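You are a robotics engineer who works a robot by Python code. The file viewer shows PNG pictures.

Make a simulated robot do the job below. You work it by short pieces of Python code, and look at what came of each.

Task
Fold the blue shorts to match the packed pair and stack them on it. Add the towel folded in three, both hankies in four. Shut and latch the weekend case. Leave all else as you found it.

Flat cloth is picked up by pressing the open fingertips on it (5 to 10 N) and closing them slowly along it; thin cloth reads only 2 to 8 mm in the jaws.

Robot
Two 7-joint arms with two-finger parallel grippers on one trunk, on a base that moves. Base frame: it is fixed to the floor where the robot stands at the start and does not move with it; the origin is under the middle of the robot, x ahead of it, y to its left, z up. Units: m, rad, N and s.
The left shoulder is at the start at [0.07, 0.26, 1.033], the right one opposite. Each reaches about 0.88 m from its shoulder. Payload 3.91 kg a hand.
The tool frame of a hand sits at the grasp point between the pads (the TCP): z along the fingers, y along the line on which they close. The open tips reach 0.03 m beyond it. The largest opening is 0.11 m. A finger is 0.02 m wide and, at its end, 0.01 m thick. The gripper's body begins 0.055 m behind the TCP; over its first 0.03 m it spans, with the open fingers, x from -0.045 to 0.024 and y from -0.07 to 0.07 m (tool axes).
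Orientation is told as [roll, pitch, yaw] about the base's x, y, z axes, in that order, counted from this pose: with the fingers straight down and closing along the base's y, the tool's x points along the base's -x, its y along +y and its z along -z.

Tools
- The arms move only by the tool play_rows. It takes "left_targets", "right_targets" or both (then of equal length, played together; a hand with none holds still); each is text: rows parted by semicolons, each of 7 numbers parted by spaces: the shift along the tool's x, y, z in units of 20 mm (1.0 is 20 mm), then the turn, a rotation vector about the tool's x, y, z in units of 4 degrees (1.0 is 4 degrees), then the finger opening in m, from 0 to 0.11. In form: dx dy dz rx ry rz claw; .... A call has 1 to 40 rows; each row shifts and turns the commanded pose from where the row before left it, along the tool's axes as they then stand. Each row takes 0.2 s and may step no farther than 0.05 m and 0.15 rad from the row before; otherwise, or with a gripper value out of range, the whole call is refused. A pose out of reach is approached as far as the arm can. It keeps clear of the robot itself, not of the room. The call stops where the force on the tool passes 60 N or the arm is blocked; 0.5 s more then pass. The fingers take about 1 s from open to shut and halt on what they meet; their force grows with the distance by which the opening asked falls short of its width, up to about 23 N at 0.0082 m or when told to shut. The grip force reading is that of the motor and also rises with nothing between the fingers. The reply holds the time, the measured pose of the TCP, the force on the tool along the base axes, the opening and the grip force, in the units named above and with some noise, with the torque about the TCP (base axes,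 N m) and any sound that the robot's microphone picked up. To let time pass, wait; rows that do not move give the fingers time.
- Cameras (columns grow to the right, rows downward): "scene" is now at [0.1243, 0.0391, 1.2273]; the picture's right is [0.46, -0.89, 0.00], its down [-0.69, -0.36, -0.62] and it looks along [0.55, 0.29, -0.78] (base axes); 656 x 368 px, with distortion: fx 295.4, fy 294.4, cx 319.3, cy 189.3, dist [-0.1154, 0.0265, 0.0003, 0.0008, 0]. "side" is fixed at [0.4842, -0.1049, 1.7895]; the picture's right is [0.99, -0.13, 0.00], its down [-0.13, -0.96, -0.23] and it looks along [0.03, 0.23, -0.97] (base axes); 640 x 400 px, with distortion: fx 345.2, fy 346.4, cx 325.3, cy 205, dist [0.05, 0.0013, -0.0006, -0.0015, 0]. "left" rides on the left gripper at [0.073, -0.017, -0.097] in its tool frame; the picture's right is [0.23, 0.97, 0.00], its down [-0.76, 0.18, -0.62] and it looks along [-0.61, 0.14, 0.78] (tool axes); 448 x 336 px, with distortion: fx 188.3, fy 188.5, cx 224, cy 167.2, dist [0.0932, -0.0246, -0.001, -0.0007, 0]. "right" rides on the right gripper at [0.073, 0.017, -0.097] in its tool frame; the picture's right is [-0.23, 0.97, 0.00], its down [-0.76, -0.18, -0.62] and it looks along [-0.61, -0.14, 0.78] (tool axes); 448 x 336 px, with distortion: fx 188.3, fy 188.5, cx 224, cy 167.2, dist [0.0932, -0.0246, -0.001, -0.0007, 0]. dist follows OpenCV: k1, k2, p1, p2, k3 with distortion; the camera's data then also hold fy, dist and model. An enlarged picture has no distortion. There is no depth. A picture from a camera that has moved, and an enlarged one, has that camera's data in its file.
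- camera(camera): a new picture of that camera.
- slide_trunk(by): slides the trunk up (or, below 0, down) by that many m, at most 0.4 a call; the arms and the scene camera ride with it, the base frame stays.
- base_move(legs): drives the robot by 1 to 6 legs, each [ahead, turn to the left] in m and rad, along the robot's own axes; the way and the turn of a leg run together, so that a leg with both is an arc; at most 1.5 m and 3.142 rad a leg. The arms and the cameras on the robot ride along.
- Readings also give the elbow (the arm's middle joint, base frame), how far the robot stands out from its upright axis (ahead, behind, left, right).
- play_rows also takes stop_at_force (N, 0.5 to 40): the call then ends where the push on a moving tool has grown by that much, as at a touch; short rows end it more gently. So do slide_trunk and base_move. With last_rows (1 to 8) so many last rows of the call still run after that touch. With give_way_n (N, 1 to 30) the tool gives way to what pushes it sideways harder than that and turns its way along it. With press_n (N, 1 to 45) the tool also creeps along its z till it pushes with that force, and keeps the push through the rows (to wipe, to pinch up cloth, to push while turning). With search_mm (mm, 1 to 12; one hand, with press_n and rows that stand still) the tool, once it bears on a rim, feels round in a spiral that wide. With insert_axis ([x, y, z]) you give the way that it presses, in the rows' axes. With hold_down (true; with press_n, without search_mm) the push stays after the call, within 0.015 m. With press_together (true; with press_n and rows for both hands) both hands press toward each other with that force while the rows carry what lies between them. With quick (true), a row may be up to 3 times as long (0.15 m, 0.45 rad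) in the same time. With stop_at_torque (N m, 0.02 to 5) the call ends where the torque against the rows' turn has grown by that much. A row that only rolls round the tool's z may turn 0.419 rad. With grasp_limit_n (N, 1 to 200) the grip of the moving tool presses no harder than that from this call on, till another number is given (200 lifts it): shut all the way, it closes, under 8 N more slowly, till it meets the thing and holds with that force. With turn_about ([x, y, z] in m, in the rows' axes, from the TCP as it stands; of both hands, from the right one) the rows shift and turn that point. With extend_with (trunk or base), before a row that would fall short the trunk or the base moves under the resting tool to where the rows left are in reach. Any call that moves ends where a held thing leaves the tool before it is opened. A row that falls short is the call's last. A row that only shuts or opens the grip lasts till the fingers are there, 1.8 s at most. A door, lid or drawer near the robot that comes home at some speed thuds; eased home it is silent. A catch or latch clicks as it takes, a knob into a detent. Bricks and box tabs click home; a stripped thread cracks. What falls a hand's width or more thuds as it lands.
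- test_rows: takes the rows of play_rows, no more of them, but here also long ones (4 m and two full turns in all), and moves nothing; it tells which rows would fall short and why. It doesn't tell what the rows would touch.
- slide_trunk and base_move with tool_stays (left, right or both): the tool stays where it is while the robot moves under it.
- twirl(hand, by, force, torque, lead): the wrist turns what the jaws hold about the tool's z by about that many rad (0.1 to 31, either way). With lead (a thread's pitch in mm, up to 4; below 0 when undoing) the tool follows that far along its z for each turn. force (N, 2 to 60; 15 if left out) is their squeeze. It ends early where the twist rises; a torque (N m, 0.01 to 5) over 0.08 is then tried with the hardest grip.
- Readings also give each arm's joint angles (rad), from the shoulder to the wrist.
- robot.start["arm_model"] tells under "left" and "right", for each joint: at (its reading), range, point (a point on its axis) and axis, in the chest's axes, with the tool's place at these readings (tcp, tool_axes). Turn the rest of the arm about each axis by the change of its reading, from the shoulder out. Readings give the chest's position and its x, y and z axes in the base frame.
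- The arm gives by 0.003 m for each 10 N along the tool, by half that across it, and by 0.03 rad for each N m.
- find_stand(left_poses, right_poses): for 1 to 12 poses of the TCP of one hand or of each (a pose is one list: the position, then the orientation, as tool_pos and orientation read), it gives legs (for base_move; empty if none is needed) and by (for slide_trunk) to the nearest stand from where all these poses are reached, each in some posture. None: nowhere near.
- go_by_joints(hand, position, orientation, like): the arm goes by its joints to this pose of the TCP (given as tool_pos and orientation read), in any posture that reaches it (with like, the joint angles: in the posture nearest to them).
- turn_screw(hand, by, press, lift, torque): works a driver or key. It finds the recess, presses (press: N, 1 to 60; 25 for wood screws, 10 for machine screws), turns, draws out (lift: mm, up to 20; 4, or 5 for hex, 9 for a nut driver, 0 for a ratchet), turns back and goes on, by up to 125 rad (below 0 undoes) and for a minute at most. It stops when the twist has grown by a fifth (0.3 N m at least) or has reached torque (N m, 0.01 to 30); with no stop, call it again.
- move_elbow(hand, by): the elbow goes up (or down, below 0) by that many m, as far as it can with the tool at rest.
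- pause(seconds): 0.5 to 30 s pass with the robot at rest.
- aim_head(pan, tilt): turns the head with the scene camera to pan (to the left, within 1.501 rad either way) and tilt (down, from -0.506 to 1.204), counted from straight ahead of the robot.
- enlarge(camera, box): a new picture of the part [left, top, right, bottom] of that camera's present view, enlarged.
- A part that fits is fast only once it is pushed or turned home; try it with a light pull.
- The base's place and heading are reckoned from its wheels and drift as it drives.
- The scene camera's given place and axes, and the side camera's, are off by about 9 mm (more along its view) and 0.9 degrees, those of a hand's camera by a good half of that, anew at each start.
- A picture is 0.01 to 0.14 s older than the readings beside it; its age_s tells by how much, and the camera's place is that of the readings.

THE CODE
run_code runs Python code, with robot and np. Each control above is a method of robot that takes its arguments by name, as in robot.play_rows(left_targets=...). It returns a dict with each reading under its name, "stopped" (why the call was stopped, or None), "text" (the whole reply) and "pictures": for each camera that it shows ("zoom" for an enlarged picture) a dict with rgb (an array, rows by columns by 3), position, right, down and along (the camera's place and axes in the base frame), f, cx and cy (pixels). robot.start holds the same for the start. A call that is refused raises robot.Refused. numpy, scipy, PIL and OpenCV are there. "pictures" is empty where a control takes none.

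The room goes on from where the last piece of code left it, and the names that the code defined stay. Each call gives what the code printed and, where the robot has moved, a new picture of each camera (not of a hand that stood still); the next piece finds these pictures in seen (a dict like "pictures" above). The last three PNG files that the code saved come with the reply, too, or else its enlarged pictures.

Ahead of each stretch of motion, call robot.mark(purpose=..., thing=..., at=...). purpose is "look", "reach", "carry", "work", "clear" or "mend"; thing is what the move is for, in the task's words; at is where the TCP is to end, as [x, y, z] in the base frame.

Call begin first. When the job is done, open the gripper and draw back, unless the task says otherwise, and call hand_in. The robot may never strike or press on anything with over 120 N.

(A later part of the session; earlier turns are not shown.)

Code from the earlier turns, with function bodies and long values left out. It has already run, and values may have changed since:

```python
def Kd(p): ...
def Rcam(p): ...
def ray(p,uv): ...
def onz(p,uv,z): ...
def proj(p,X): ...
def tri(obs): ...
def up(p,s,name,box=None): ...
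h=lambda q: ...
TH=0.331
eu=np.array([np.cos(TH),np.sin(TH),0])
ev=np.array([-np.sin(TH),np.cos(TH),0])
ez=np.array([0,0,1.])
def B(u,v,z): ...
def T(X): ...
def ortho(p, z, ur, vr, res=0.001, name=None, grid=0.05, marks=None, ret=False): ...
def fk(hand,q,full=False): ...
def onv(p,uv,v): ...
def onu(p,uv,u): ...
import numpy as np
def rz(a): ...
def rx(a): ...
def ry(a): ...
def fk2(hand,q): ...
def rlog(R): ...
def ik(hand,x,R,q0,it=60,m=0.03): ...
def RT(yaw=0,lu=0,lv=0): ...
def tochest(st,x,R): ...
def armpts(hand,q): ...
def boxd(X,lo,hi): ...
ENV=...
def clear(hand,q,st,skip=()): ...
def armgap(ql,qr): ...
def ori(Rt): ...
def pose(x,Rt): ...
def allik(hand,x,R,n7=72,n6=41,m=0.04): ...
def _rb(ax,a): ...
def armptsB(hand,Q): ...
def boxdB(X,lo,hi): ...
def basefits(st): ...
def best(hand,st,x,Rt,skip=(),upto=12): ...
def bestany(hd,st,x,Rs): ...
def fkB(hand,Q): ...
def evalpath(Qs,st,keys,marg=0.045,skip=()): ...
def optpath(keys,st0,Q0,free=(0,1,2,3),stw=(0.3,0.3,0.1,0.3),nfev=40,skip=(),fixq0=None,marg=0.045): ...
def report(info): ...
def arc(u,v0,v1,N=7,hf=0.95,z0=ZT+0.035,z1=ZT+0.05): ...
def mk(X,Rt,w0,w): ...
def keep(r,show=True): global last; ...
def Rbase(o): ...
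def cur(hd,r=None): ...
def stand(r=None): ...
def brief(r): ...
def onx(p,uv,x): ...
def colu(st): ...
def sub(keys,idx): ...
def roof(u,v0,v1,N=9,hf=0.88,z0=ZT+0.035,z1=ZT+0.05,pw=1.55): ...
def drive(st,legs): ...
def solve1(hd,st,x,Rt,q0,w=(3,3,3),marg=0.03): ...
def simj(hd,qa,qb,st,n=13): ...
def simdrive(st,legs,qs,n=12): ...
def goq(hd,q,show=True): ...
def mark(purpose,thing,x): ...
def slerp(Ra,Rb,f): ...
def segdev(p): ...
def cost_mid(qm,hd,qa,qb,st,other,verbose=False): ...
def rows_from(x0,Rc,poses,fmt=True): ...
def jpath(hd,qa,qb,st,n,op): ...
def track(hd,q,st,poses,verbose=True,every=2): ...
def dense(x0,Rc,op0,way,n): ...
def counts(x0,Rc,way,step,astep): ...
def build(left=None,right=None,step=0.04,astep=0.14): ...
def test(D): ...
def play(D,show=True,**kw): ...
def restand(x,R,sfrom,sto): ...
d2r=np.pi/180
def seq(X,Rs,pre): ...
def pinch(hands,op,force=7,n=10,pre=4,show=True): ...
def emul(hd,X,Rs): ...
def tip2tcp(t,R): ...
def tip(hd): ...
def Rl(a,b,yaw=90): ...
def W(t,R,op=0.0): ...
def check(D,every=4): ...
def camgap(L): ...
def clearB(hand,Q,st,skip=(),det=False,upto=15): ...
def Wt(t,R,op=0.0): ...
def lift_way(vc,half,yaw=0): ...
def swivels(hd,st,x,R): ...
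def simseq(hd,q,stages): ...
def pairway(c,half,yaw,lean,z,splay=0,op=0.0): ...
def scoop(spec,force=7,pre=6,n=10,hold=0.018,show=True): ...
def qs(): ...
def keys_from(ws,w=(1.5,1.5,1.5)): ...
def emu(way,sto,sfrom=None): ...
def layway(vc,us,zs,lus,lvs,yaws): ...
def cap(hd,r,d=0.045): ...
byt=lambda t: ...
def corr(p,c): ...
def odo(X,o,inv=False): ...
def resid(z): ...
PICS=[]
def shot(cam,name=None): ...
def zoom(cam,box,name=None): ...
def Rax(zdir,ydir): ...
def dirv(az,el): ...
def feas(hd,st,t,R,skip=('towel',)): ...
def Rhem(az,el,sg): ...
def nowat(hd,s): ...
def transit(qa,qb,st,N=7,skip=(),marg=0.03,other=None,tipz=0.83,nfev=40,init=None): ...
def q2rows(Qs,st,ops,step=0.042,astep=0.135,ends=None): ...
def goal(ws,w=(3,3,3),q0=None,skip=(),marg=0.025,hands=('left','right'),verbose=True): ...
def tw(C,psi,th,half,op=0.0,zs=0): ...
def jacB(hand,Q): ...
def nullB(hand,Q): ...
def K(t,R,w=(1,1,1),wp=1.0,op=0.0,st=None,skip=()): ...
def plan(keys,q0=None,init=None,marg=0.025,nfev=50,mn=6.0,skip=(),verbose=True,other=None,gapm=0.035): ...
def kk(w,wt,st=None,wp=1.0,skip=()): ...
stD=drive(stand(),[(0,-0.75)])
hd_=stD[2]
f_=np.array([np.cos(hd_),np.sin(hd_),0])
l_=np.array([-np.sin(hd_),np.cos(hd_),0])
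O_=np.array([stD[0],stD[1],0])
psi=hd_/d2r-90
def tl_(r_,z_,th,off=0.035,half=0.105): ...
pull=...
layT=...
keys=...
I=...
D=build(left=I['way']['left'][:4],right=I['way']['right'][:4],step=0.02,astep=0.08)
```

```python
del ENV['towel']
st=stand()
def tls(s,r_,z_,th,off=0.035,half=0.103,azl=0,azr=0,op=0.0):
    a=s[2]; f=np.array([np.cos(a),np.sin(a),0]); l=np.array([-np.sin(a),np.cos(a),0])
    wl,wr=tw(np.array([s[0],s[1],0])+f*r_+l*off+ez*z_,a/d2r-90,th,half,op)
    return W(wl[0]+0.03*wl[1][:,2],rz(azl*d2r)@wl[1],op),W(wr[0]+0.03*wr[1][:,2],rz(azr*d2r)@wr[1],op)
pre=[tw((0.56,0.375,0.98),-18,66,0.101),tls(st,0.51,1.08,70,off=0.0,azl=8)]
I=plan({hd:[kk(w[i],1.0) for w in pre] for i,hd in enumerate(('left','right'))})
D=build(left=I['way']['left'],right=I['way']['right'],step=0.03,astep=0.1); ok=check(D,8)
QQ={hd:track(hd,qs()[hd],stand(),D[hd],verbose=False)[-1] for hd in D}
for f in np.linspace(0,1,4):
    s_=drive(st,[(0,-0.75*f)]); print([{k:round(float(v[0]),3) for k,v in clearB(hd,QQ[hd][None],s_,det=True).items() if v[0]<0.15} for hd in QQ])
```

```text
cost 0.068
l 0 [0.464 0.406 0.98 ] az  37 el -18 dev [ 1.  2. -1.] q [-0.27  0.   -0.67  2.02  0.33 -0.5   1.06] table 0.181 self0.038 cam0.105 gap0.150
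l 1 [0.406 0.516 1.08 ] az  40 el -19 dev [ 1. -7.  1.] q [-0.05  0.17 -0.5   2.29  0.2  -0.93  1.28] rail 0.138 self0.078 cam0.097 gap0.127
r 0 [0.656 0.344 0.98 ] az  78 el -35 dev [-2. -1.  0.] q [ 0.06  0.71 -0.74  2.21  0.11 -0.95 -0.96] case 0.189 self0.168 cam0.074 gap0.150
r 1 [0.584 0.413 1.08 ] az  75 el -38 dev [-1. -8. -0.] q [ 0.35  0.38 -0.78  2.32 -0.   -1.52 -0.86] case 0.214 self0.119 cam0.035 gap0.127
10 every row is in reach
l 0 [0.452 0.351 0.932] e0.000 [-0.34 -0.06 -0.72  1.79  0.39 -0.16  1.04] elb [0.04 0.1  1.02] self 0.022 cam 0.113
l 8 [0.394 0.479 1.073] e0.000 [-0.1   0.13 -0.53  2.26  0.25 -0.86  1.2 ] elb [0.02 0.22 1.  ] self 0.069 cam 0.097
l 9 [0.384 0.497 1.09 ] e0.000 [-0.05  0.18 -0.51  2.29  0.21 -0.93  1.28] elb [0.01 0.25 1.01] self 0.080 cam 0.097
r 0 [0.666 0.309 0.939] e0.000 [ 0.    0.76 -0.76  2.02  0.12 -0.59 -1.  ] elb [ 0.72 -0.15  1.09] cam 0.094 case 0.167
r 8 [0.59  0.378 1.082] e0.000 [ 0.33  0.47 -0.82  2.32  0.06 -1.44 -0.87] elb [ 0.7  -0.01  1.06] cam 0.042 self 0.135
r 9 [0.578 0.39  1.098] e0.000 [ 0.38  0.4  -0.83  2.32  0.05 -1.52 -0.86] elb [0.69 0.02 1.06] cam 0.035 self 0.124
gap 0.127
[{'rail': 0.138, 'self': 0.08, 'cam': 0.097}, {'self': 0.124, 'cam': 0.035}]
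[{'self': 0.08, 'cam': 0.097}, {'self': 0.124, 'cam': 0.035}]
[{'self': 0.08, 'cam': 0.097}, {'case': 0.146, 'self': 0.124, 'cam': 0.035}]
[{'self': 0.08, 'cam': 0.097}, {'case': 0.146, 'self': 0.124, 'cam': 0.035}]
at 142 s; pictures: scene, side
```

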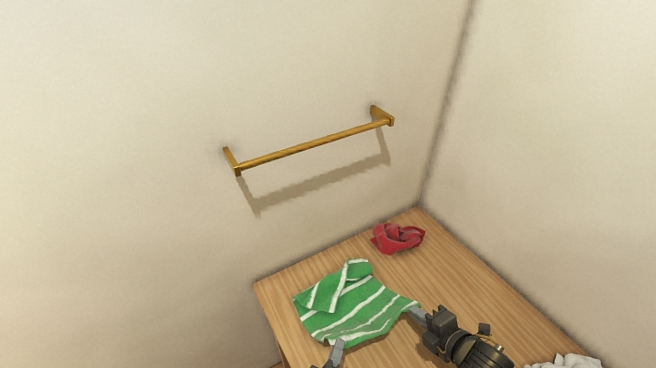

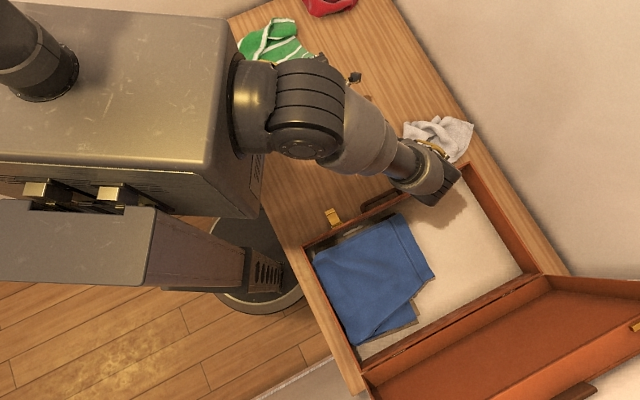

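```python
mark('carry','towel',(0.75,0.32,1.31))
r=play(D,False)
r=keep(robot.base_move(legs=[[0,-0.75]]),False)
st=stand()
up_=[tls(st,0.55,1.19,62,azl=14),tls(st,0.585,1.31,55,azl=16)]
I=plan({hd:[kk(w[i],1.0) for w in up_] for i,hd in enumerate(('left','right'))})
D=build(left=I['way']['left'],right=I['way']['right'],step=0.03,astep=0.1)
if check(D,8):
    r=play(D); r=keep(robot.aim_head(pan=0.0,tilt=0.95),False); r=keep(robot.pause(seconds=1.0))
    zoom('scene',[200,20,460,250],'a.png')
```

```text
cost 0.056
l 0 [0.731 0.308 1.19 ] az  -2 el  -8 dev [ 7. -3.  0.] q [ 0.16  0.31 -0.47  2.37  0.12 -0.97  1.49] rail 0.220 self0.106 cam0.102 gap0.118
l 1 [0.764 0.318 1.31 ] az  -1 el   2 dev [12. -3.  0.] q [ 0.44  0.3  -0.46  2.38  0.07 -1.07  1.55] rail 0.183 self0.112 cam0.101 gap0.114
r 0 [0.788 0.11  1.19 ] az  25 el -31 dev [-2. -4. -1.] q [ 0.68  0.26 -0.87  2.3  -0.06 -1.78 -0.75] case 0.213 self0.118 cam0.014 gap0.118
r 1 [0.821 0.12  1.31 ] az  23 el -21 dev [ 1. -2. -0.] q [ 0.89  0.18 -0.78  2.27 -0.06 -1.84 -0.84] lid 0.236 self0.128 cam0.014 gap0.114
8 every row is in reach
l 0 [0.681 0.277 1.115] e0.000 [ 0.    0.22 -0.5   2.31  0.18 -0.94  1.35] elb [0.24 0.37 1.01] self 0.088 cam 0.099
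l 7 [0.734 0.318 1.309] e0.000 [ 0.44  0.3  -0.46  2.38  0.07 -1.07  1.55] elb [0.38 0.44 1.06] cam 0.101 self 0.112
r 0 [0.747 0.066 1.125] e0.000 [ 0.48  0.38 -0.87  2.31 -0.01 -1.61 -0.77] elb [ 0.59 -0.27  1.07] cam 0.026 self 0.124
r 7 [0.796 0.109 1.321] e0.000 [ 0.89  0.18 -0.78  2.27 -0.06 -1.84 -0.84] elb [ 0.69 -0.17  1.16] cam 0.014 self 0.128
gap 0.114
t 150.6 stopped: None stand [0.24  0.022 0.281 1.382]
  l [0.7344 0.3167 1.3092] lean [  92. -146.] yaw-7 open 0.0042 grip 23.0 F [ 0.1 -0.8  0. ] q [ 0.44  0.3  -0.46  2.38  0.07 -1.07  1.55] cam 0.101
  r [0.7947 0.1073 1.3209] lean [67. 46.] yaw125 open 0.0026 grip 22.7 F [ 0.4  0.8 -0.4] q [ 0.89  0.18 -0.78  2.27 -0.06 -1.84 -0.85] cam 0.014
   > left joints allow a turn about the tool's z of: [4.712, -1.571]
   > right joints allow a turn about the tool's z of: [0.175, -2.094]
t 152.9 stopped: None stand [0.24  0.022 0.281 1.382]
  l [0.7345 0.3171 1.309 ] lean [  92. -146.] yaw-7 open 0.0042 grip 22.7 F [-0.1 -0.6  0. ] q [ 0.44  0.3  -0.46  2.38  0.07 -1.07  1.55] cam 0.101
  r [0.7952 0.1078 1.3205] lean [67. 46.] yaw125 open 0.0026 grip 22.9 F [ 0.4  0.5 -0.3] q [ 0.89  0.18 -0.78  2.27 -0.06 -1.84 -0.85] cam 0.014
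at 153 s; pictures: scene, right, left, side, a.png
```

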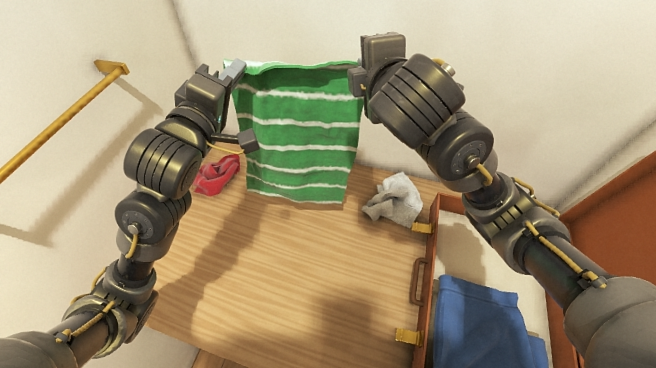

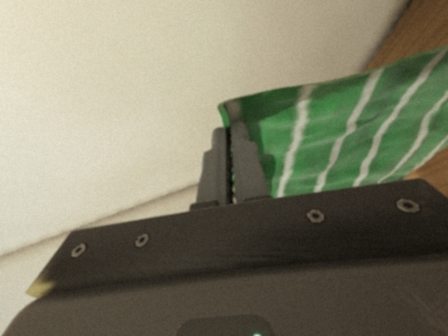

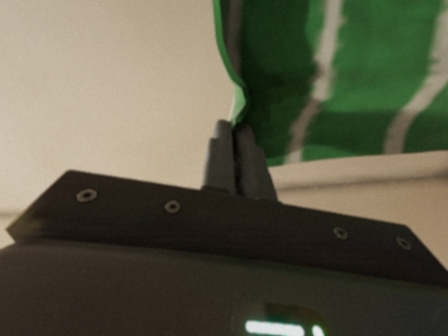

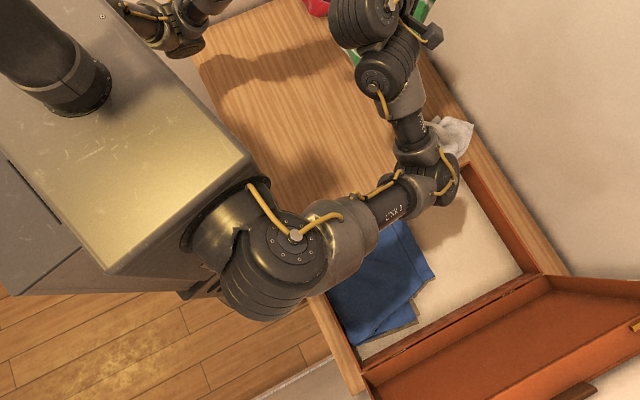

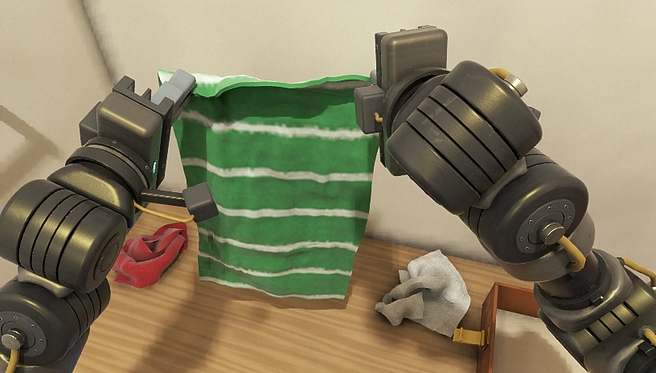

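```python
st=stand(); a_=st[2]; f_=np.array([np.cos(a_),np.sin(a_),0]); l_=np.array([-np.sin(a_),np.cos(a_),0]); O_=np.array([st[0],st[1],0])
def rl(X): X=np.array(X)-O_; return np.stack([X@f_,X@l_,X[...,2]],-1)
def onr(p,uv,r_):
    d=T(ray(p,uv)); o=T(p['position']); t=(r_-(o-O_)@f_)/(d@f_); return rl(o+d*np.asarray(t)[...,None])
pz=PICS[-1]; print(rl(tip('left')),rl(tip('right')))
print(onr(pz,[(285,131),(285,176),(285,213),(285,247),(285,273),(285,296),(285,303),(199,279),(346,297)],0.605).round(3))
A=[tls(st,0.52,1.275,52,off=0.045,azl=16),tls(st,0.49,1.24,52,off=0.045,azl=16),tls(st,0.57,1.157,62,off=0.045,azl=14),tls(st,0.65,1.075,70,off=0.045,azl=12)]
Bw=[tls(st,0.56,0.985,82,off=0.045,azl=10),tls(st,0.47,0.89,94,off=0.045,azl=8),tls(st,0.385,0.80,104,off=0.045,azl=6)]
I=plan({hd:[kk(w[i],1.0) for w in A+Bw] for i,hd in enumerate(('left','right'))})
```

```text
[0.585  0.1367 1.3102] [ 0.5844 -0.0687  1.3097]
[[ 0.605  0.036  1.232]
 [ 0.605  0.04   1.16 ]
 [ 0.605  0.043  1.088]
 [ 0.605  0.048  1.008]
 [ 0.605  0.051  0.936]
 [ 0.605  0.055  0.863]
 [ 0.605  0.056  0.838]
 [ 0.605  0.207  0.919]
 [ 0.605 -0.061  0.859]]
cost 1.450
l 0 [0.699 0.309 1.275] az  -9 el  20 dev [28. -2. -0.] q [ 0.08  0.4  -0.43  2.38  0.13 -0.38  1.47] wallL 0.206 self0.127 cam0.114 gap0.151
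l 1 [0.67  0.301 1.24 ] az -10 el  20 dev [29. -1. -1.] q [-0.06  0.42 -0.43  2.38  0.15 -0.24  1.43] wallL 0.214 self0.123 cam0.114 gap0.159
l 2 [0.747 0.323 1.157] az  -4 el -10 dev [ 5. -0.  0.] q [ 0.2   0.44 -0.49  2.27  0.01 -0.89  1.72] wallL 0.185 self0.132 cam0.111 gap0.121
l 3 [0.824 0.345 1.075] az  -4 el -21 dev [ 1. -2.  0.] q [ 0.36  0.41 -0.52  1.91 -0.2  -0.81  1.96] rail 0.177 self0.129 cam0.118 gap0.112
l 4 [0.737 0.32  0.985] az -11 el -31 dev [ 1. -1.  0.] q [ 0.17  0.49 -0.52  1.99 -0.32 -0.79  2.14] wallL 0.171 self0.143 cam0.122 gap0.123
l 5 [0.651 0.295 0.89 ] az -19 el -40 dev [ 1. -0.  0.] q [ 0.    0.54 -0.55  1.96 -0.37 -0.71  2.23] table 0.131 self0.152 cam0.123 gap0.131
l 6 [0.569 0.272 0.8  ] az -28 el -49 dev [-1. -0.  0.] q [-0.12  0.55 -0.6   1.84 -0.39 -0.61  2.24] table 0.056 self0.153 cam0.124 gap0.135
r 0 [0.758 0.113 1.275] az  30 el -23 dev [-3. -9. -3.] q [ 0.77  0.2  -0.83  2.45 -0.05 -1.88 -0.88] lid 0.228 self0.117 cam0.013 gap0.151
r 1 [0.73  0.105 1.239] az  32 el -26 dev [ -6. -11.  -4.] q [ 0.69  0.22 -0.87  2.51 -0.05 -1.88 -0.87] case 0.211 self0.112 cam0.013 gap0.159
r 2 [0.804 0.125 1.157] az  24 el -33 dev [-4. -3. -1.] q [ 0.69  0.27 -0.91  2.18 -0.12 -1.69 -0.65] case 0.213 self0.119 cam0.016 gap0.121
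r 3 [0.881 0.147 1.075] az  21 el -38 dev [-1. -0.  0.] q [ 0.69  0.23 -0.9   1.8  -0.12 -1.42 -0.64] wallB 0.204 self0.115 cam0.035 gap0.112
r 4 [0.795 0.122 0.985] az  23 el -49 dev [ 0. -0.  0.] q [ 0.49  0.25 -0.91  1.89 -0.12 -1.5  -0.63] case 0.167 self0.098 cam0.030 gap0.123
r 5 [0.708 0.097 0.89 ] az  24 el -60 dev [0. 0. 0.] q [ 0.29  0.25 -0.93  1.88 -0.11 -1.49 -0.62] case 0.136 self0.089 cam0.030 gap0.131
r 6 [0.626 0.074 0.8  ] az  27 el -70 dev [ 0.  1. -0.] q [ 0.14  0.25 -0.96  1.78 -0.11 -1.41 -0.6 ] table 0.092 self0.088 cam0.035 gap0.135
at 153 s; pictures: none, as the robot has not moved
```

```python
A=[tls(st,0.535,1.275,54,off=0.045,azl=16),tls(st,0.53,1.25,55,off=0.045,azl=16),tls(st,0.605,1.17,62,off=0.045,azl=14),tls(st,0.685,1.085,70,off=0.045,azl=12)]
Bw=[tls(st,0.59,0.985,82,off=0.045,azl=10),tls(st,0.50,0.89,94,off=0.045,azl=8),tls(st,0.41,0.80,104,off=0.045,azl=6)]
I=plan({hd:[kk(w[i],1.0) for w in A+Bw] for i,hd in enumerate(('left','right'))},verbose=False); print(I['cost'])
D=build(left=I['way']['left'][:4],right=I['way']['right'][:4],step=0.015,astep=0.06)
if check(D,8):
    mark('work','towel',D['left'][-1][0]); r=play(D); pz=zoom('scene',[200,60,440,280],'a.png')
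```

```text
0.3921158022099127
23 every row is in reach
l 0 [0.725 0.317 1.301] e0.000 [ 0.39  0.35 -0.46  2.39  0.06 -0.97  1.59] elb [0.36 0.45 1.06] cam 0.106 self 0.120
l 8 [0.698 0.323 1.227] e0.000 [ 0.19  0.53 -0.47  2.34  0.03 -0.62  1.74] elb [0.27 0.49 1.06] cam 0.116 self 0.151
l 16 [0.771 0.34  1.156] e0.000 [ 0.39  0.48 -0.55  2.1  -0.14 -0.89  1.97] elb [0.34 0.49 1.07] cam 0.117 self 0.144
l 22 [0.83  0.357 1.096] e0.000 [ 0.49  0.43 -0.57  1.8  -0.26 -0.78  2.07] elb [0.38 0.48 1.08] cam 0.120 self 0.138
r 0 [0.785 0.107 1.314] e0.000 [ 0.87  0.18 -0.78  2.3  -0.06 -1.85 -0.85] elb [ 0.68 -0.17  1.15] cam 0.014 self 0.126
r 8 [0.76  0.107 1.244] e0.000 [ 0.73  0.22 -0.84  2.33 -0.06 -1.8  -0.82] elb [ 0.65 -0.19  1.12] cam 0.015 self 0.116
r 16 [0.834 0.131 1.165] e0.000 [ 0.72  0.24 -0.87  2.   -0.07 -1.57 -0.73] elb [ 0.65 -0.2   1.11] cam 0.028 self 0.118
r 22 [0.892 0.148 1.103] e0.000 [ 0.72  0.18 -0.84  1.69 -0.08 -1.37 -0.75] elb [ 0.65 -0.18  1.11] cam 0.042 self 0.110
gap 0.112
t 159.0 stopped: None stand [0.24  0.022 0.281 1.382]
  l [0.8293 0.3576 1.097 ] lean [ 69. -11.] yaw49 open 0.0042 grip 23.5 F [-0.2 -0.2 -0.1] q [ 0.48  0.43 -0.56  1.8  -0.26 -0.78  2.06] cam 0.120
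  r [0.8913 0.1481 1.103 ] lean [51. 25.] yaw116 open 0.0026 grip 22.0 F [ 0.4  0.6 -0.2] q [ 0.72  0.18 -0.84  1.69 -0.09 -1.37 -0.73] cam 0.042
   > left joints allow a turn about the tool's z of: [6.109, -1.571]
   > right joints allow a turn about the tool's z of: [2.443, -4.538]
at 159 s; pictures: scene, right, left, side, a.png
```

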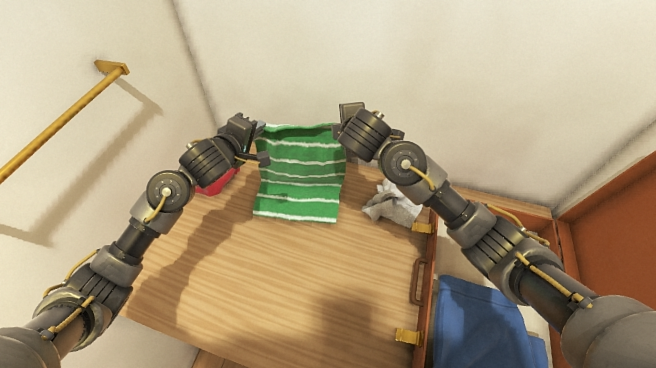

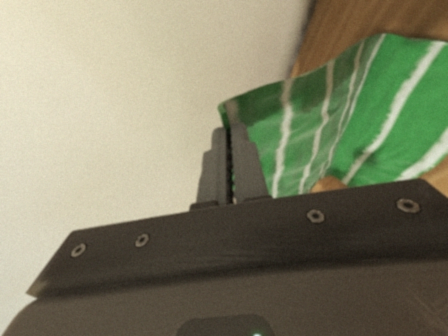

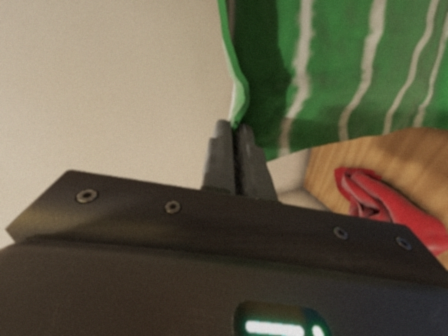

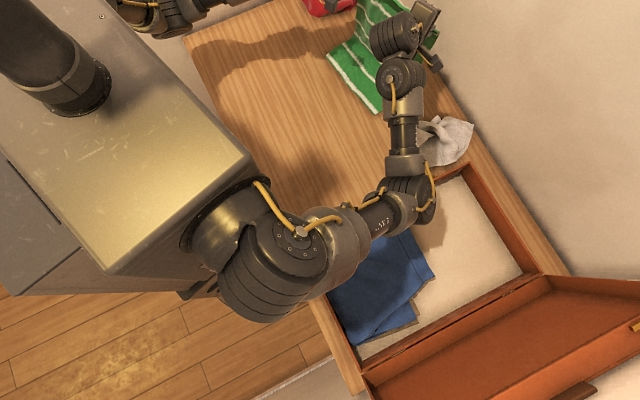

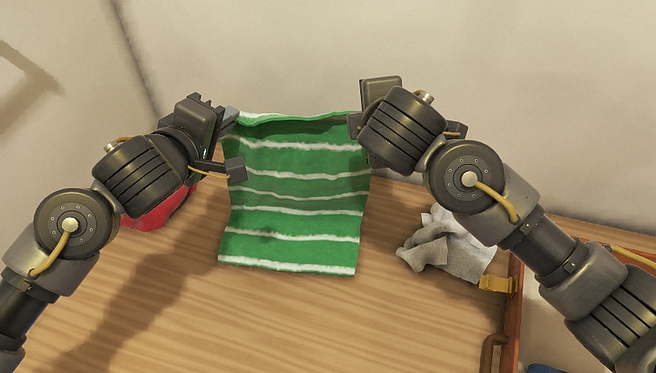

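```python
def orthoF(p,z,O,ang,rr,lr,res=0.0006,name=None,marks=(),grid=0.05):
    "top view in a frame with origin O (table frame) turned by ang; up=r, left=l"
    global eu,ev
    e0,e1=eu,ev; q=dict(p); q['position']=np.array(p['position'])-B(O[0],O[1],0)
    eu=np.array([np.cos(TH+ang),np.sin(TH+ang),0]); ev=np.array([-np.sin(TH+ang),np.cos(TH+ang),0])
    try: ortho(q,z,rr,lr,res,name,grid=grid,marks=list(marks))
    finally: eu,ev=e0,e1
orthoF(pz,0.784,O_,a_,(0.45,0.85),(-0.15,0.25),0.0005,'a.png')
orthoF(shot('right'),0.784,O_,a_,(0.45,0.85),(-0.15,0.25),0.0005,'b.png')
```

```text
at 161 s; pictures: a.png, b.png
```

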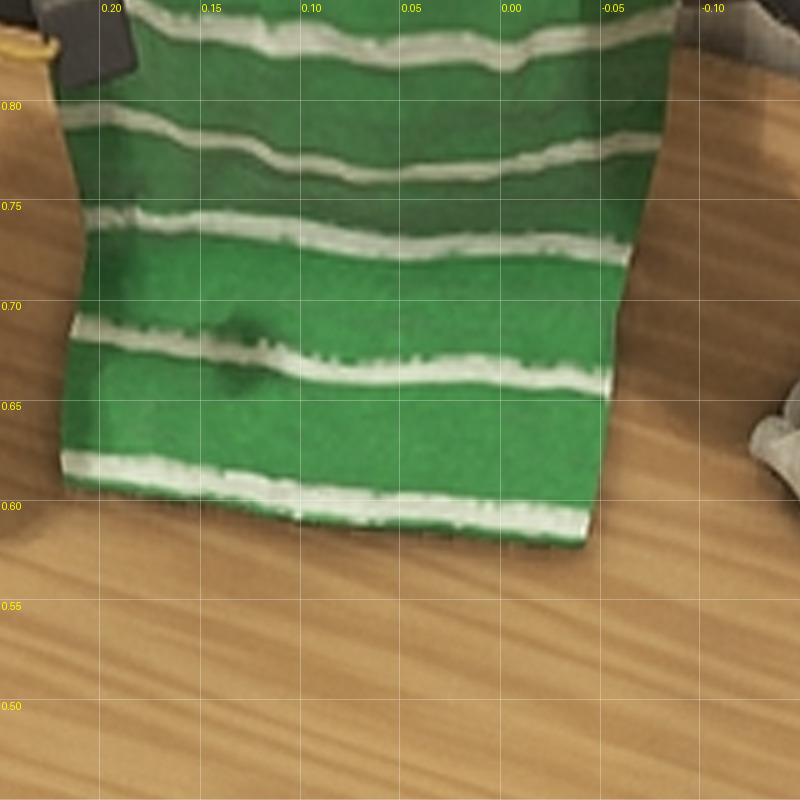

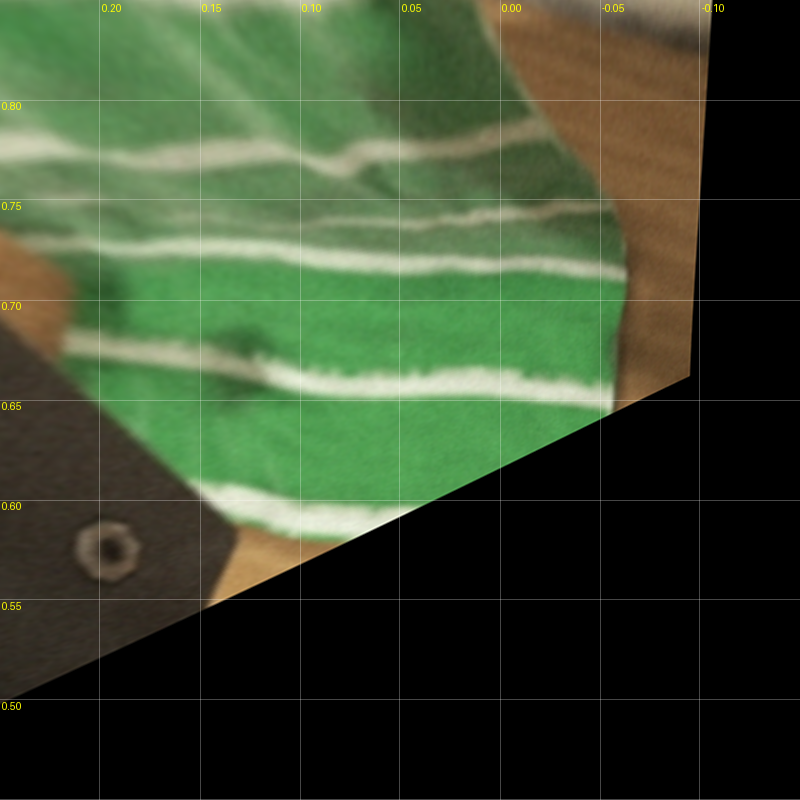

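```python
a2=a_-6*d2r; f2=np.array([np.cos(a2),np.sin(a2),0]); l2=np.array([-np.sin(a2),np.cos(a2),0]); EA=O_+f_*0.591+l_*0.087   # centre of the laid end
def tl2(s_,z_,th,dzl,azl,dsl=0.0,half=0.104,op=0.0):
    wl,wr=tw(EA+f2*s_+ez*z_,a2/d2r-90,th,half,op)
    return W(wl[0]+0.03*wl[1][:,2]+ez*dzl+f2*dsl,rz(azl*d2r)@wl[1],op),wr
print((tip('left')-EA)@f2,(tip('left')-EA)@l2,(tip('right')-EA)@f2,(tip('right')-EA)@l2)
Bw=[tl2(0.10,1.085,70,-0.012,14),tl2(0.03,1.005,80,-0.012,14),tl2(-0.05,0.92,90,-0.010,12),tl2(-0.12,0.845,99,-0.005,10,0.003),tl2(-0.143,0.80,104,0,8,0.006)]
I=plan({hd:[kk(w[i],1.0) for w in Bw] for i,hd in enumerate(('left','right'))})
D=build(left=I['way']['left'],right=I['way']['right'],step=0.015,astep=0.06)
x,R,_=D['left'][-1]; print('lowest body z',min((x+R@np.array([a,b,-0.055]))[2] for a in (-0.045,0.024) for b in (-0.07,0.07)))
if check(D,8):
    mark('work','towel',D['left'][-1][0]); r=play(D); pz=zoom('scene',[190,130,430,330],'a.png'); orthoF(pz,0.787,EA,a2,(-0.22,0.22),(-0.2,0.2),0.0005,'b.png')
```

```text
0.0870522114813896 0.0710426748986314 0.10757586402360786 -0.1346044898672987
cost 0.013
l 0 [0.864 0.39  1.073] az  -8 el -22 dev [-0. -1. -0.] q [ 0.52  0.49 -0.52  1.7  -0.41 -0.61  2.14] rail 0.123 self0.152 cam0.122 gap0.112
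l 1 [0.795 0.378 0.993] az -13 el -30 dev [ 0. -0.  0.] q [ 0.36  0.56 -0.52  1.76 -0.48 -0.58  2.25] wallL 0.135 self0.158 cam0.124 gap0.116
l 2 [0.717 0.364 0.91 ] az -19 el -38 dev [0. 0. 0.] q [ 0.21  0.61 -0.53  1.78 -0.52 -0.52  2.32] wallL 0.131 self0.167 cam0.124 gap0.124
l 3 [0.651 0.352 0.84 ] az -27 el -45 dev [-0.  0.  0.] q [ 0.11  0.64 -0.56  1.72 -0.56 -0.45  2.35] table 0.089 self0.171 cam0.124 gap0.130
l 4 [0.631 0.349 0.8  ] az -32 el -48 dev [-0. -1. -0.] q [ 0.11  0.62 -0.59  1.62 -0.6  -0.4   2.33] table 0.055 self0.168 cam0.123 gap0.133
r 0 [0.901 0.185 1.085] az  18 el -38 dev [-1. -2. -0.] q [ 0.8   0.14 -0.98  1.63 -0.   -1.44 -0.63] wallB 0.184 self0.110 cam0.034 gap0.112
r 1 [0.832 0.173 1.005] az  17 el -47 dev [-0. -0. -0.] q [ 0.66  0.14 -1.03  1.69  0.02 -1.51 -0.59] case 0.198 self0.093 cam0.027 gap0.116
r 2 [0.753 0.159 0.92 ] az  18 el -57 dev [-0. -0. -0.] q [ 0.49  0.13 -1.05  1.7   0.03 -1.52 -0.57] case 0.161 self0.073 cam0.026 gap0.124
r 3 [0.684 0.147 0.845] az  20 el -66 dev [-0.  0. -0.] q [ 0.34  0.11 -1.05  1.65  0.03 -1.48 -0.57] table 0.130 self0.059 cam0.029 gap0.130
r 4 [0.662 0.143 0.8  ] az  21 el -70 dev [1. 0. 0.] q [ 0.27  0.08 -1.01  1.54  0.01 -1.41 -0.58] table 0.091 self0.051 cam0.035 gap0.133
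lowest body z 0.810754722159978
29 every row is in reach
l 0 [0.832 0.37  1.093] e0.000 [ 0.49  0.45 -0.55  1.77 -0.32 -0.73  2.09] elb [0.37 0.49 1.09] cam 0.121 self 0.142
l 8 [0.779 0.385 1.019] e0.000 [ 0.38  0.55 -0.51  1.76 -0.47 -0.59  2.24] elb [0.33 0.51 1.08] cam 0.123 wallL 0.136
l 16 [0.704 0.373 0.938] e0.000 [ 0.22  0.61 -0.52  1.78 -0.52 -0.53  2.31] elb [0.27 0.51 1.08] cam 0.124 wallL 0.132
l 24 [0.632 0.362 0.861] e0.000 [ 0.11  0.64 -0.55  1.72 -0.56 -0.45  2.34] elb [0.23 0.51 1.07] cam 0.124 wallL 0.133
l 28 [0.614 0.359 0.822] e0.000 [ 0.11  0.62 -0.58  1.62 -0.6  -0.4   2.33] elb [0.24 0.51 1.07] cam 0.123 wallL 0.139
r 0 [0.887 0.158 1.103] e0.000 [ 0.75  0.17 -0.9   1.67 -0.06 -1.4  -0.7 ] elb [ 0.65 -0.17  1.12] cam 0.039 self 0.111
r 8 [0.822 0.169 1.038] e0.000 [ 0.68  0.14 -1.02  1.68  0.02 -1.51 -0.6 ] elb [ 0.63 -0.16  1.1 ] cam 0.028 self 0.096
r 16 [0.747 0.156 0.955] e0.000 [ 0.51  0.13 -1.05  1.7   0.03 -1.53 -0.57] elb [ 0.58 -0.18  1.06] cam 0.026 self 0.076
r 24 [0.673 0.142 0.872] e0.000 [ 0.34  0.11 -1.05  1.65  0.03 -1.48 -0.57] elb [ 0.52 -0.18  1.03] cam 0.030 self 0.059
r 28 [0.652 0.139 0.828] e0.000 [ 0.27  0.08 -1.01  1.54  0.02 -1.41 -0.58] elb [ 0.49 -0.18  1.02] cam 0.035 self 0.051
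gap 0.112
t 167.3 stopped: None stand [0.24  0.023 0.281 1.382]
  l [0.6129 0.3588 0.8229] lean [ 38. -25.] yaw76 open 0.0042 grip 22.9 F [ 0.1 -0.  -0.1] q [ 0.1   0.62 -0.57  1.62 -0.6  -0.4   2.33] cam 0.123
  r [0.6522 0.1397 0.8281] lean [19.  7.] yaw107 open 0.0026 grip 22.5 F [0.5 0.5 0. ] q [ 0.28  0.08 -1.01  1.54 -0.02 -1.41 -0.55] cam 0.034
   > left joints allow a turn about the tool's z of: [5.934, -1.396]
   > right joints allow a turn about the tool's z of: [1.92, -4.712]
at 167 s; pictures: scene, right, left, side, a.png, b.png
```

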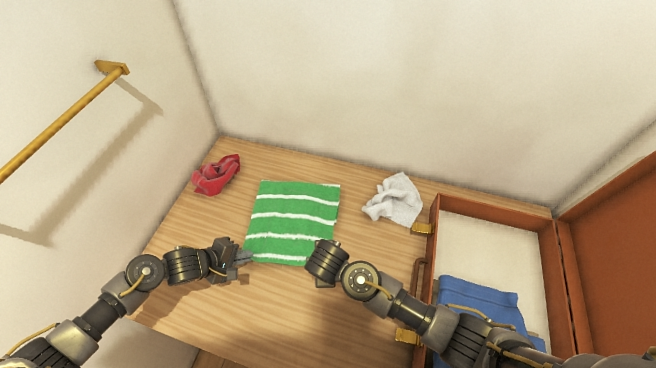

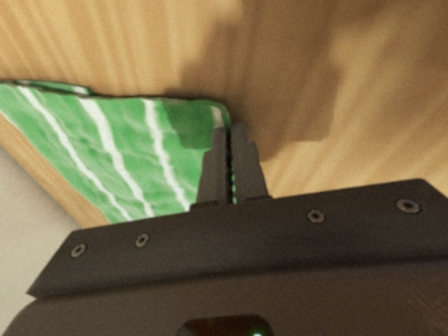

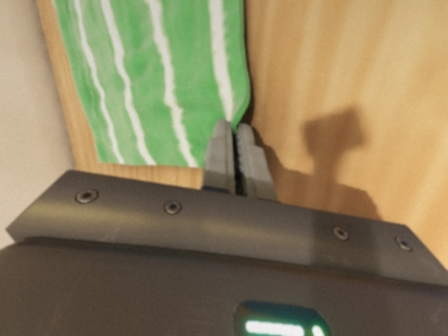

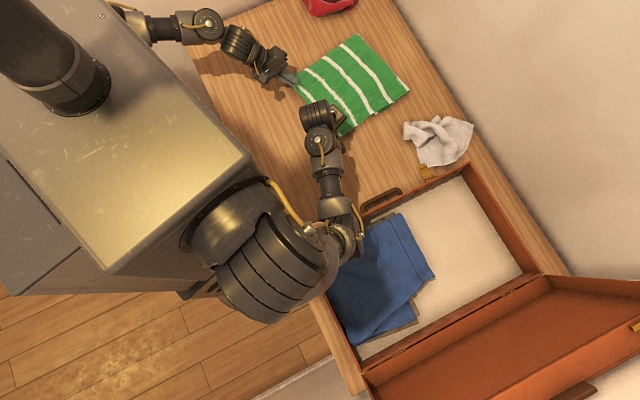

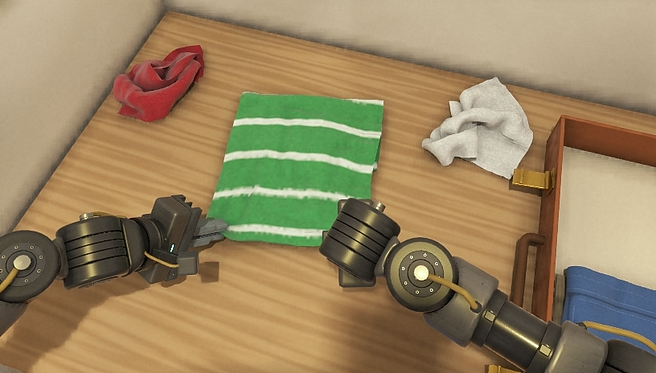

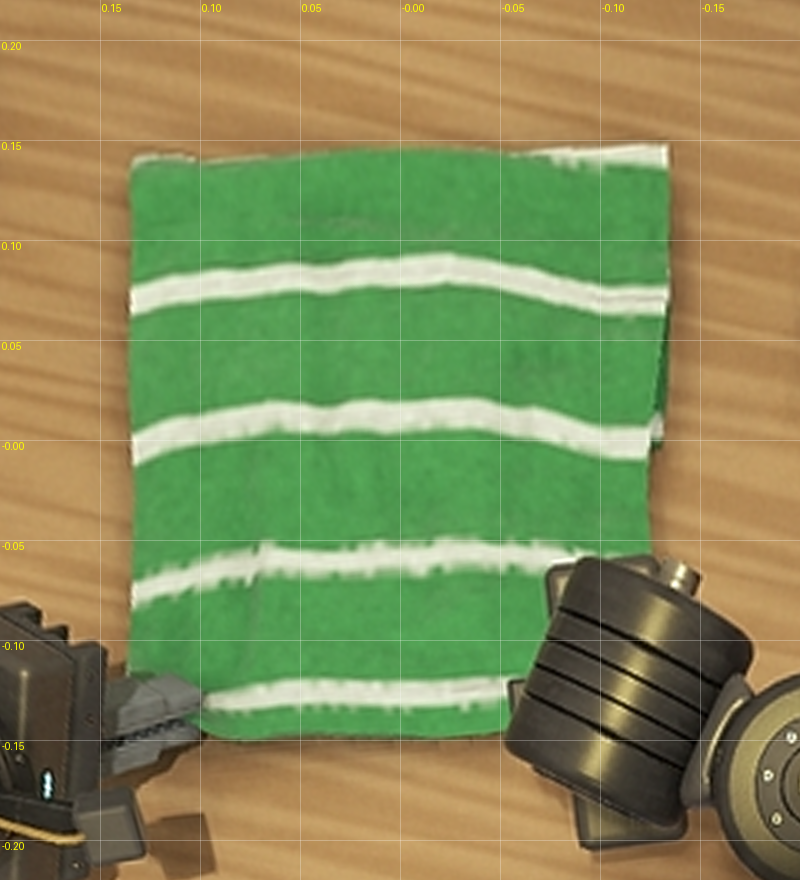

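```python
def Rf(ang,lf=0,ll=0,yaw=0): return rz(ang)@RT(yaw*d2r,lf*d2r,ll*d2r)
def P2(s_,l_,z_): return EA+f2*s_+l2*l_+ez*z_
opT=0.056
pl=P2(0.003,0.135+0.008-opT/2,0); pr=P2(0.003,-0.132-0.008+opT/2,0); print(pl,pr,rl(pl),rl(pr))
RLs=Rf(a2,0,-4); RRs=Rf(a2,0,4)
tl,tr=tip('left'),tip('right'); RL0,RR0=cur('left')[1],cur('right')[1]
for dh in (0,0.14):
  s2=drive(stand(),[(0,dh)])
  keys={'left':[K(tl-f2*0.03+ez*0.012,RL0,2,op=0.025),K(tl-f2*0.01+ez*0.05,slerp(RL0,RLs,0.3),0.4,wp=0.1,op=0.04),K(pl-f2*0.06+ez*0.85,slerp(RL0,RLs,0.7),0.4,wp=0.1,op=opT,st=s2),K(pl+ez*0.81,RLs,30,op=opT,st=s2),K(pl-l2*0.023+ez*0.783,RLs,30,st=s2)],
      'right':[K(tr-f2*0.03+ez*0.012,RR0,2,op=0.025),K(tr-f2*0.01+ez*0.05,slerp(RR0,RRs,0.3),0.4,wp=0.1,op=0.04),K(pr-f2*0.06+ez*0.85,slerp(RR0,RRs,0.7),0.4,wp=0.1,op=opT,st=s2),K(pr+ez*0.81,RRs,30,op=opT,st=s2),K(pr+l2*0.023+ez*0.783,RRs,30,st=s2)]}
  I=plan(keys)
```

```text
[0.7668 0.384  0.    ] [0.8067 0.1605 0.    ] [0.606  0.2011 0.    ] [ 0.5823 -0.0247  0.    ]
cost 0.366
l 0 [0.6   0.343 0.813] az -31 el -48 dev [ 0. -1.  0.] q [ 0.01  0.66 -0.55  1.74 -0.56 -0.44  2.34] table 0.067 self0.176 cam0.124 gap0.133
l 1 [0.62  0.346 0.85 ] az -15 el -49 dev [  6. -18.   8.] q [ 0.04  0.68 -0.65  1.91 -0.38 -0.72  1.89] table 0.112 self0.177 cam0.118 gap0.153
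l 2 [0.71  0.373 0.847] az  21 el -58 dev [-12. -30.   3.] q [ 0.41  0.49 -0.85  1.67 -0.48 -1.2   1.58] table 0.129 self0.142 cam0.098 gap0.123
l 3 [0.767 0.384 0.81 ] az -80 el -86 dev [-0. -0. -0.] q [ 0.86  0.13 -0.53  0.51 -1.1  -0.95  1.19] table 0.118 self0.123 cam0.093 gap0.087
l 4 [0.771 0.361 0.783] az -79 el -86 dev [-0. -0. -0.] q [ 0.87  0.06 -0.56  0.38 -0.93 -0.9   1.06] table 0.091 self0.114 cam0.092 gap0.041
r 0 [0.632 0.138 0.812] az  22 el -67 dev [ 3. -0.  0.] q [ 0.32  0.16 -1.21  1.65  0.08 -1.44 -0.44] table 0.099 self0.066 cam0.030 gap0.133
r 1 [0.652 0.141 0.849] az  57 el -41 dev [  7. -39.  -1.] q [ 0.03  0.29 -0.85  1.81 -0.05 -0.77 -0.17] table 0.087 self0.098 cam0.076 gap0.153
r 2 [0.748 0.15  0.848] az  63 el -53 dev [-15. -30.  -5.] q [ 0.19  0.02 -0.34  1.54 -0.69 -1.    0.56] case 0.118 self0.046 cam0.072 gap0.123
r 3 [0.807 0.16  0.81 ] az 100 el -86 dev [-0. -0. -0.] q [ 0.63 -0.22 -0.29  0.76 -0.34 -1.39  0.8 ] table 0.118 self0.052 cam0.058 gap0.087
r 4 [0.802 0.183 0.783] az  99 el -86 dev [-0. -0. -0.] q [ 0.74 -0.28 -0.33  0.46 -0.24 -1.19  0.76] table 0.091 self0.062 cam0.068 gap0.041
cost 0.355
l 0 [0.6   0.343 0.813] az -28 el -46 dev [ 2. -2.  1.] q [-0.02  0.66 -0.55  1.75 -0.49 -0.43  2.28] table 0.064 self0.175 cam0.123 gap0.130
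l 1 [0.62  0.345 0.852] az  22 el -57 dev [-13. -30.   5.] q [ 0.12  0.48 -0.95  1.94  0.57 -1.29  1.14] table 0.137 self0.137 cam0.077 gap0.048
l 2 [0.705 0.373 0.853] az  57 el -84 dev [-18.  -4.  -3.] q [ 0.44 -0.07 -0.34  1.29 -0.01 -1.67  0.47] table 0.162 self0.041 cam0.027 gap0.076
l 3 [0.767 0.384 0.81 ] az -80 el -86 dev [ 0. -0.  0.] q [ 0.75 -0.14 -0.12  0.57 -0.22 -1.34  0.15] table 0.118 self0.080 cam0.040 gap0.087
l 4 [0.768 0.361 0.785] az -75 el -86 dev [-0. -0. -0.] q [ 0.8  -0.18 -0.15  0.37 -0.15 -1.18  0.13] table 0.093 self0.082 cam0.051 gap0.041
r 0 [0.632 0.138 0.812] az  23 el -71 dev [-1. -0.  0.] q [ 0.25  0.1  -1.04  1.64 -0.01 -1.48 -0.53] table 0.104 self0.055 cam0.029 gap0.130
r 1 [0.652 0.142 0.849] az  24 el -76 dev [-2. -3.  1.] q [ 0.22  0.   -0.88  1.67  0.17 -1.63 -0.34] case 0.124 self0.034 cam0.014 gap0.048
r 2 [0.749 0.151 0.848] az  14 el -79 dev [ 2. -5.  1.] q [ 0.32 -0.02 -0.63  1.5   0.43 -1.64 -0.05] case 0.140 self0.035 cam0.014 gap0.076
r 3 [0.807 0.16  0.81 ] az 100 el -86 dev [ 0. -0.  0.] q [ 0.5  -0.22 -0.19  1.01  0.47 -1.5   0.05] table 0.118 self0.031 cam0.026 gap0.087
r 4 [0.803 0.183 0.783] az 100 el -86 dev [ 0. -0. -0.] q [ 0.55 -0.27 -0.14  0.81  0.42 -1.35  0.09] table 0.091 self0.035 cam0.038 gap0.041
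at 167 s; pictures: none, as the robot has not moved
```

```python
legE=(0.055,0.14); s2=drive(stand(),[legE]); print(s2,colu(s2))
keys={'left':[K(tl-f2*0.03+ez*0.012,RL0,3,op=0.025),K(tl-f2*0.02+ez*0.045,slerp(RL0,RLs,0.3),0.8,wp=0.1,op=0.04),K(tl+f2*0.03+ez*0.055,slerp(RL0,RLs,0.8),0.8,wp=0.05,op=opT),K(pl+ez*0.81,RLs,30,op=opT,st=s2),K(pl-l2*0.023+ez*0.783,RLs,30,st=s2)],
      'right':[K(tr-f2*0.03+ez*0.012,RR0,3,op=0.025),K(tr-f2*0.02-l2*0.02+ez*0.045,slerp(RR0,RRs,0.3),0.8,wp=0.1,op=0.04),K(tr+f2*0.05-l2*0.06+ez*0.055,slerp(RR0,RRs,0.8),0.8,wp=0.05,op=opT),K(pr+ez*0.81,RRs,30,op=opT,st=s2),K(pr+l2*0.023+ez*0.783,RRs,30,st=s2)]}
I=plan(keys,init={h_:I[h_]['Q'] for h_ in keys})
rel={'left':[W(tl,RL0,0.01),W(tl,RL0,0.02),W(tl,RL0,0.022)],'right':[W(tr,RR0,0.01),W(tr,RR0,0.02),W(tr,RR0,0.022)]}
D=build(left=rel['left']+I['way']['left'][:3],right=rel['right']+I['way']['right'][:3],step=0.025,astep=0.13)
if check(D,6) and I['cost']<0.6:
    mark('clear','towel',D['left'][-1][0]); r=play(D,False)
    mark('reach','towel',pl+ez*0.84); r=keep(robot.base_move(legs=[list(legE)]))
    pz=zoom('scene',[230,150,470,350],'a.png'); orthoF(pz,0.787,EA,a2,(-0.22,0.22),(-0.2,0.2),0.0005,'b.png')
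```

```text
[0.2918 0.0416 0.4215 1.3822] 0.288663395123154
cost 0.395
l 0 [0.6   0.343 0.813] az -31 el -48 dev [ 0. -1.  0.] q [ 0.01  0.66 -0.55  1.74 -0.56 -0.44  2.34] table 0.067 self0.176 cam0.124 gap0.132
l 1 [0.609 0.34  0.845] az   6 el -56 dev [ -6. -25.   2.] q [ 0.06  0.58 -0.75  1.97 -0.17 -1.13  1.8 ] table 0.125 self0.158 cam0.107 gap0.080
l 2 [0.668 0.344 0.844] az  48 el -79 dev [-16.  -9.  -5.] q [ 0.24 -0.02 -0.08  1.58 -0.85 -1.72  1.12] table 0.153 self0.042 cam0.054 gap0.094
l 3 [0.767 0.384 0.81 ] az -80 el -86 dev [-0. -0. -0.] q [ 0.62 -0.06 -0.16  0.85 -0.88 -1.42  0.79] table 0.118 self0.071 cam0.056 gap0.087
l 4 [0.771 0.361 0.783] az -80 el -86 dev [ 0. -0. -0.] q [ 0.63 -0.07 -0.28  0.75 -0.75 -1.3   0.76] table 0.091 self0.070 cam0.061 gap0.040
r 0 [0.632 0.138 0.812] az  23 el -71 dev [-1. -0. -0.] q [ 0.25  0.11 -1.05  1.64 -0.01 -1.47 -0.53] table 0.104 self0.055 cam0.029 gap0.132
r 1 [0.646 0.12  0.844] az  22 el -76 dev [-2. -2.  0.] q [ 0.19  0.05 -0.87  1.72  0.16 -1.64 -0.36] case 0.120 self0.044 cam0.014 gap0.080
r 2 [0.723 0.097 0.845] az  23 el -80 dev [ 1. -6.  1.] q [ 0.25 -0.04 -0.65  1.56  0.45 -1.65 -0.01] case 0.129 self0.027 cam0.014 gap0.094
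r 3 [0.807 0.16  0.81 ] az 100 el -86 dev [ 0.  0. -0.] q [ 0.34 -0.16 -0.33  1.27  0.53 -1.61  0.08] table 0.118 self0.013 cam0.018 gap0.087
r 4 [0.803 0.183 0.783] az 101 el -86 dev [ 0.  0. -0.] q [ 0.37 -0.23 -0.28  1.11  0.5  -1.48  0.09] table 0.091 self0.007 cam0.028 gap0.040
17 every row is in reach
l 0 [0.613 0.359 0.823] e0.000 [ 0.1   0.62 -0.57  1.62 -0.6  -0.4   2.33] elb [0.23 0.51 1.07] cam 0.123 wallL 0.140
l 6 [0.587 0.347 0.849] e0.000 [ 0.04  0.65 -0.61  1.86 -0.51 -0.73  2.23] elb [0.21 0.51 1.07] cam 0.123 wallL 0.137
l 12 [0.623 0.339 0.872] e0.000 [ 0.2   0.32 -0.38  1.79 -1.21 -1.29  2.15] elb [0.3  0.42 1.03] self 0.110 cam 0.112
l 16 [0.664 0.34  0.874] e0.000 [ 0.32 -0.1   0.1   1.46 -1.41 -1.78  1.52] elb [0.39 0.3  1.03] self 0.032 cam 0.059
r 0 [0.652 0.14  0.828] e0.000 [ 0.28  0.08 -1.01  1.54 -0.02 -1.41 -0.55] elb [ 0.5  -0.18  1.02] cam 0.034 self 0.051
r 6 [0.63  0.128 0.853] e0.000 [ 0.22  0.08 -0.97  1.67  0.06 -1.54 -0.47] elb [ 0.48 -0.19  1.02] cam 0.023 self 0.051
r 12 [0.673 0.108 0.874] e0.000 [ 0.21  0.01 -0.78  1.66  0.29 -1.65 -0.21] elb [ 0.47 -0.16  1.02] cam 0.012 self 0.038
r 16 [0.719 0.095 0.875] e0.000 [ 0.25 -0.04 -0.65  1.56  0.45 -1.65 -0.02] elb [ 0.48 -0.14  1.02] cam 0.013 self 0.027
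gap 0.080
t 174.0 stopped: None stand [0.292 0.04  0.421 1.382]
  l [0.6679 0.4124 0.874 ] lean [6. 9.] yaw36 open 0.0563 grip 0.1 F [0.  0.  0.1] q [ 0.3  -0.08  0.06  1.48 -1.34 -1.77  1.47] self 0.033
  r [0.7555 0.1779 0.8757] lean [8. 5.] yaw36 open 0.0571 grip 0.2 F [0.2 0.3 0.2] q [ 0.25 -0.04 -0.64  1.56  0.44 -1.65 -0.01] cam 0.013
at 174 s; pictures: scene, right, left, side, a.png, b.png
```

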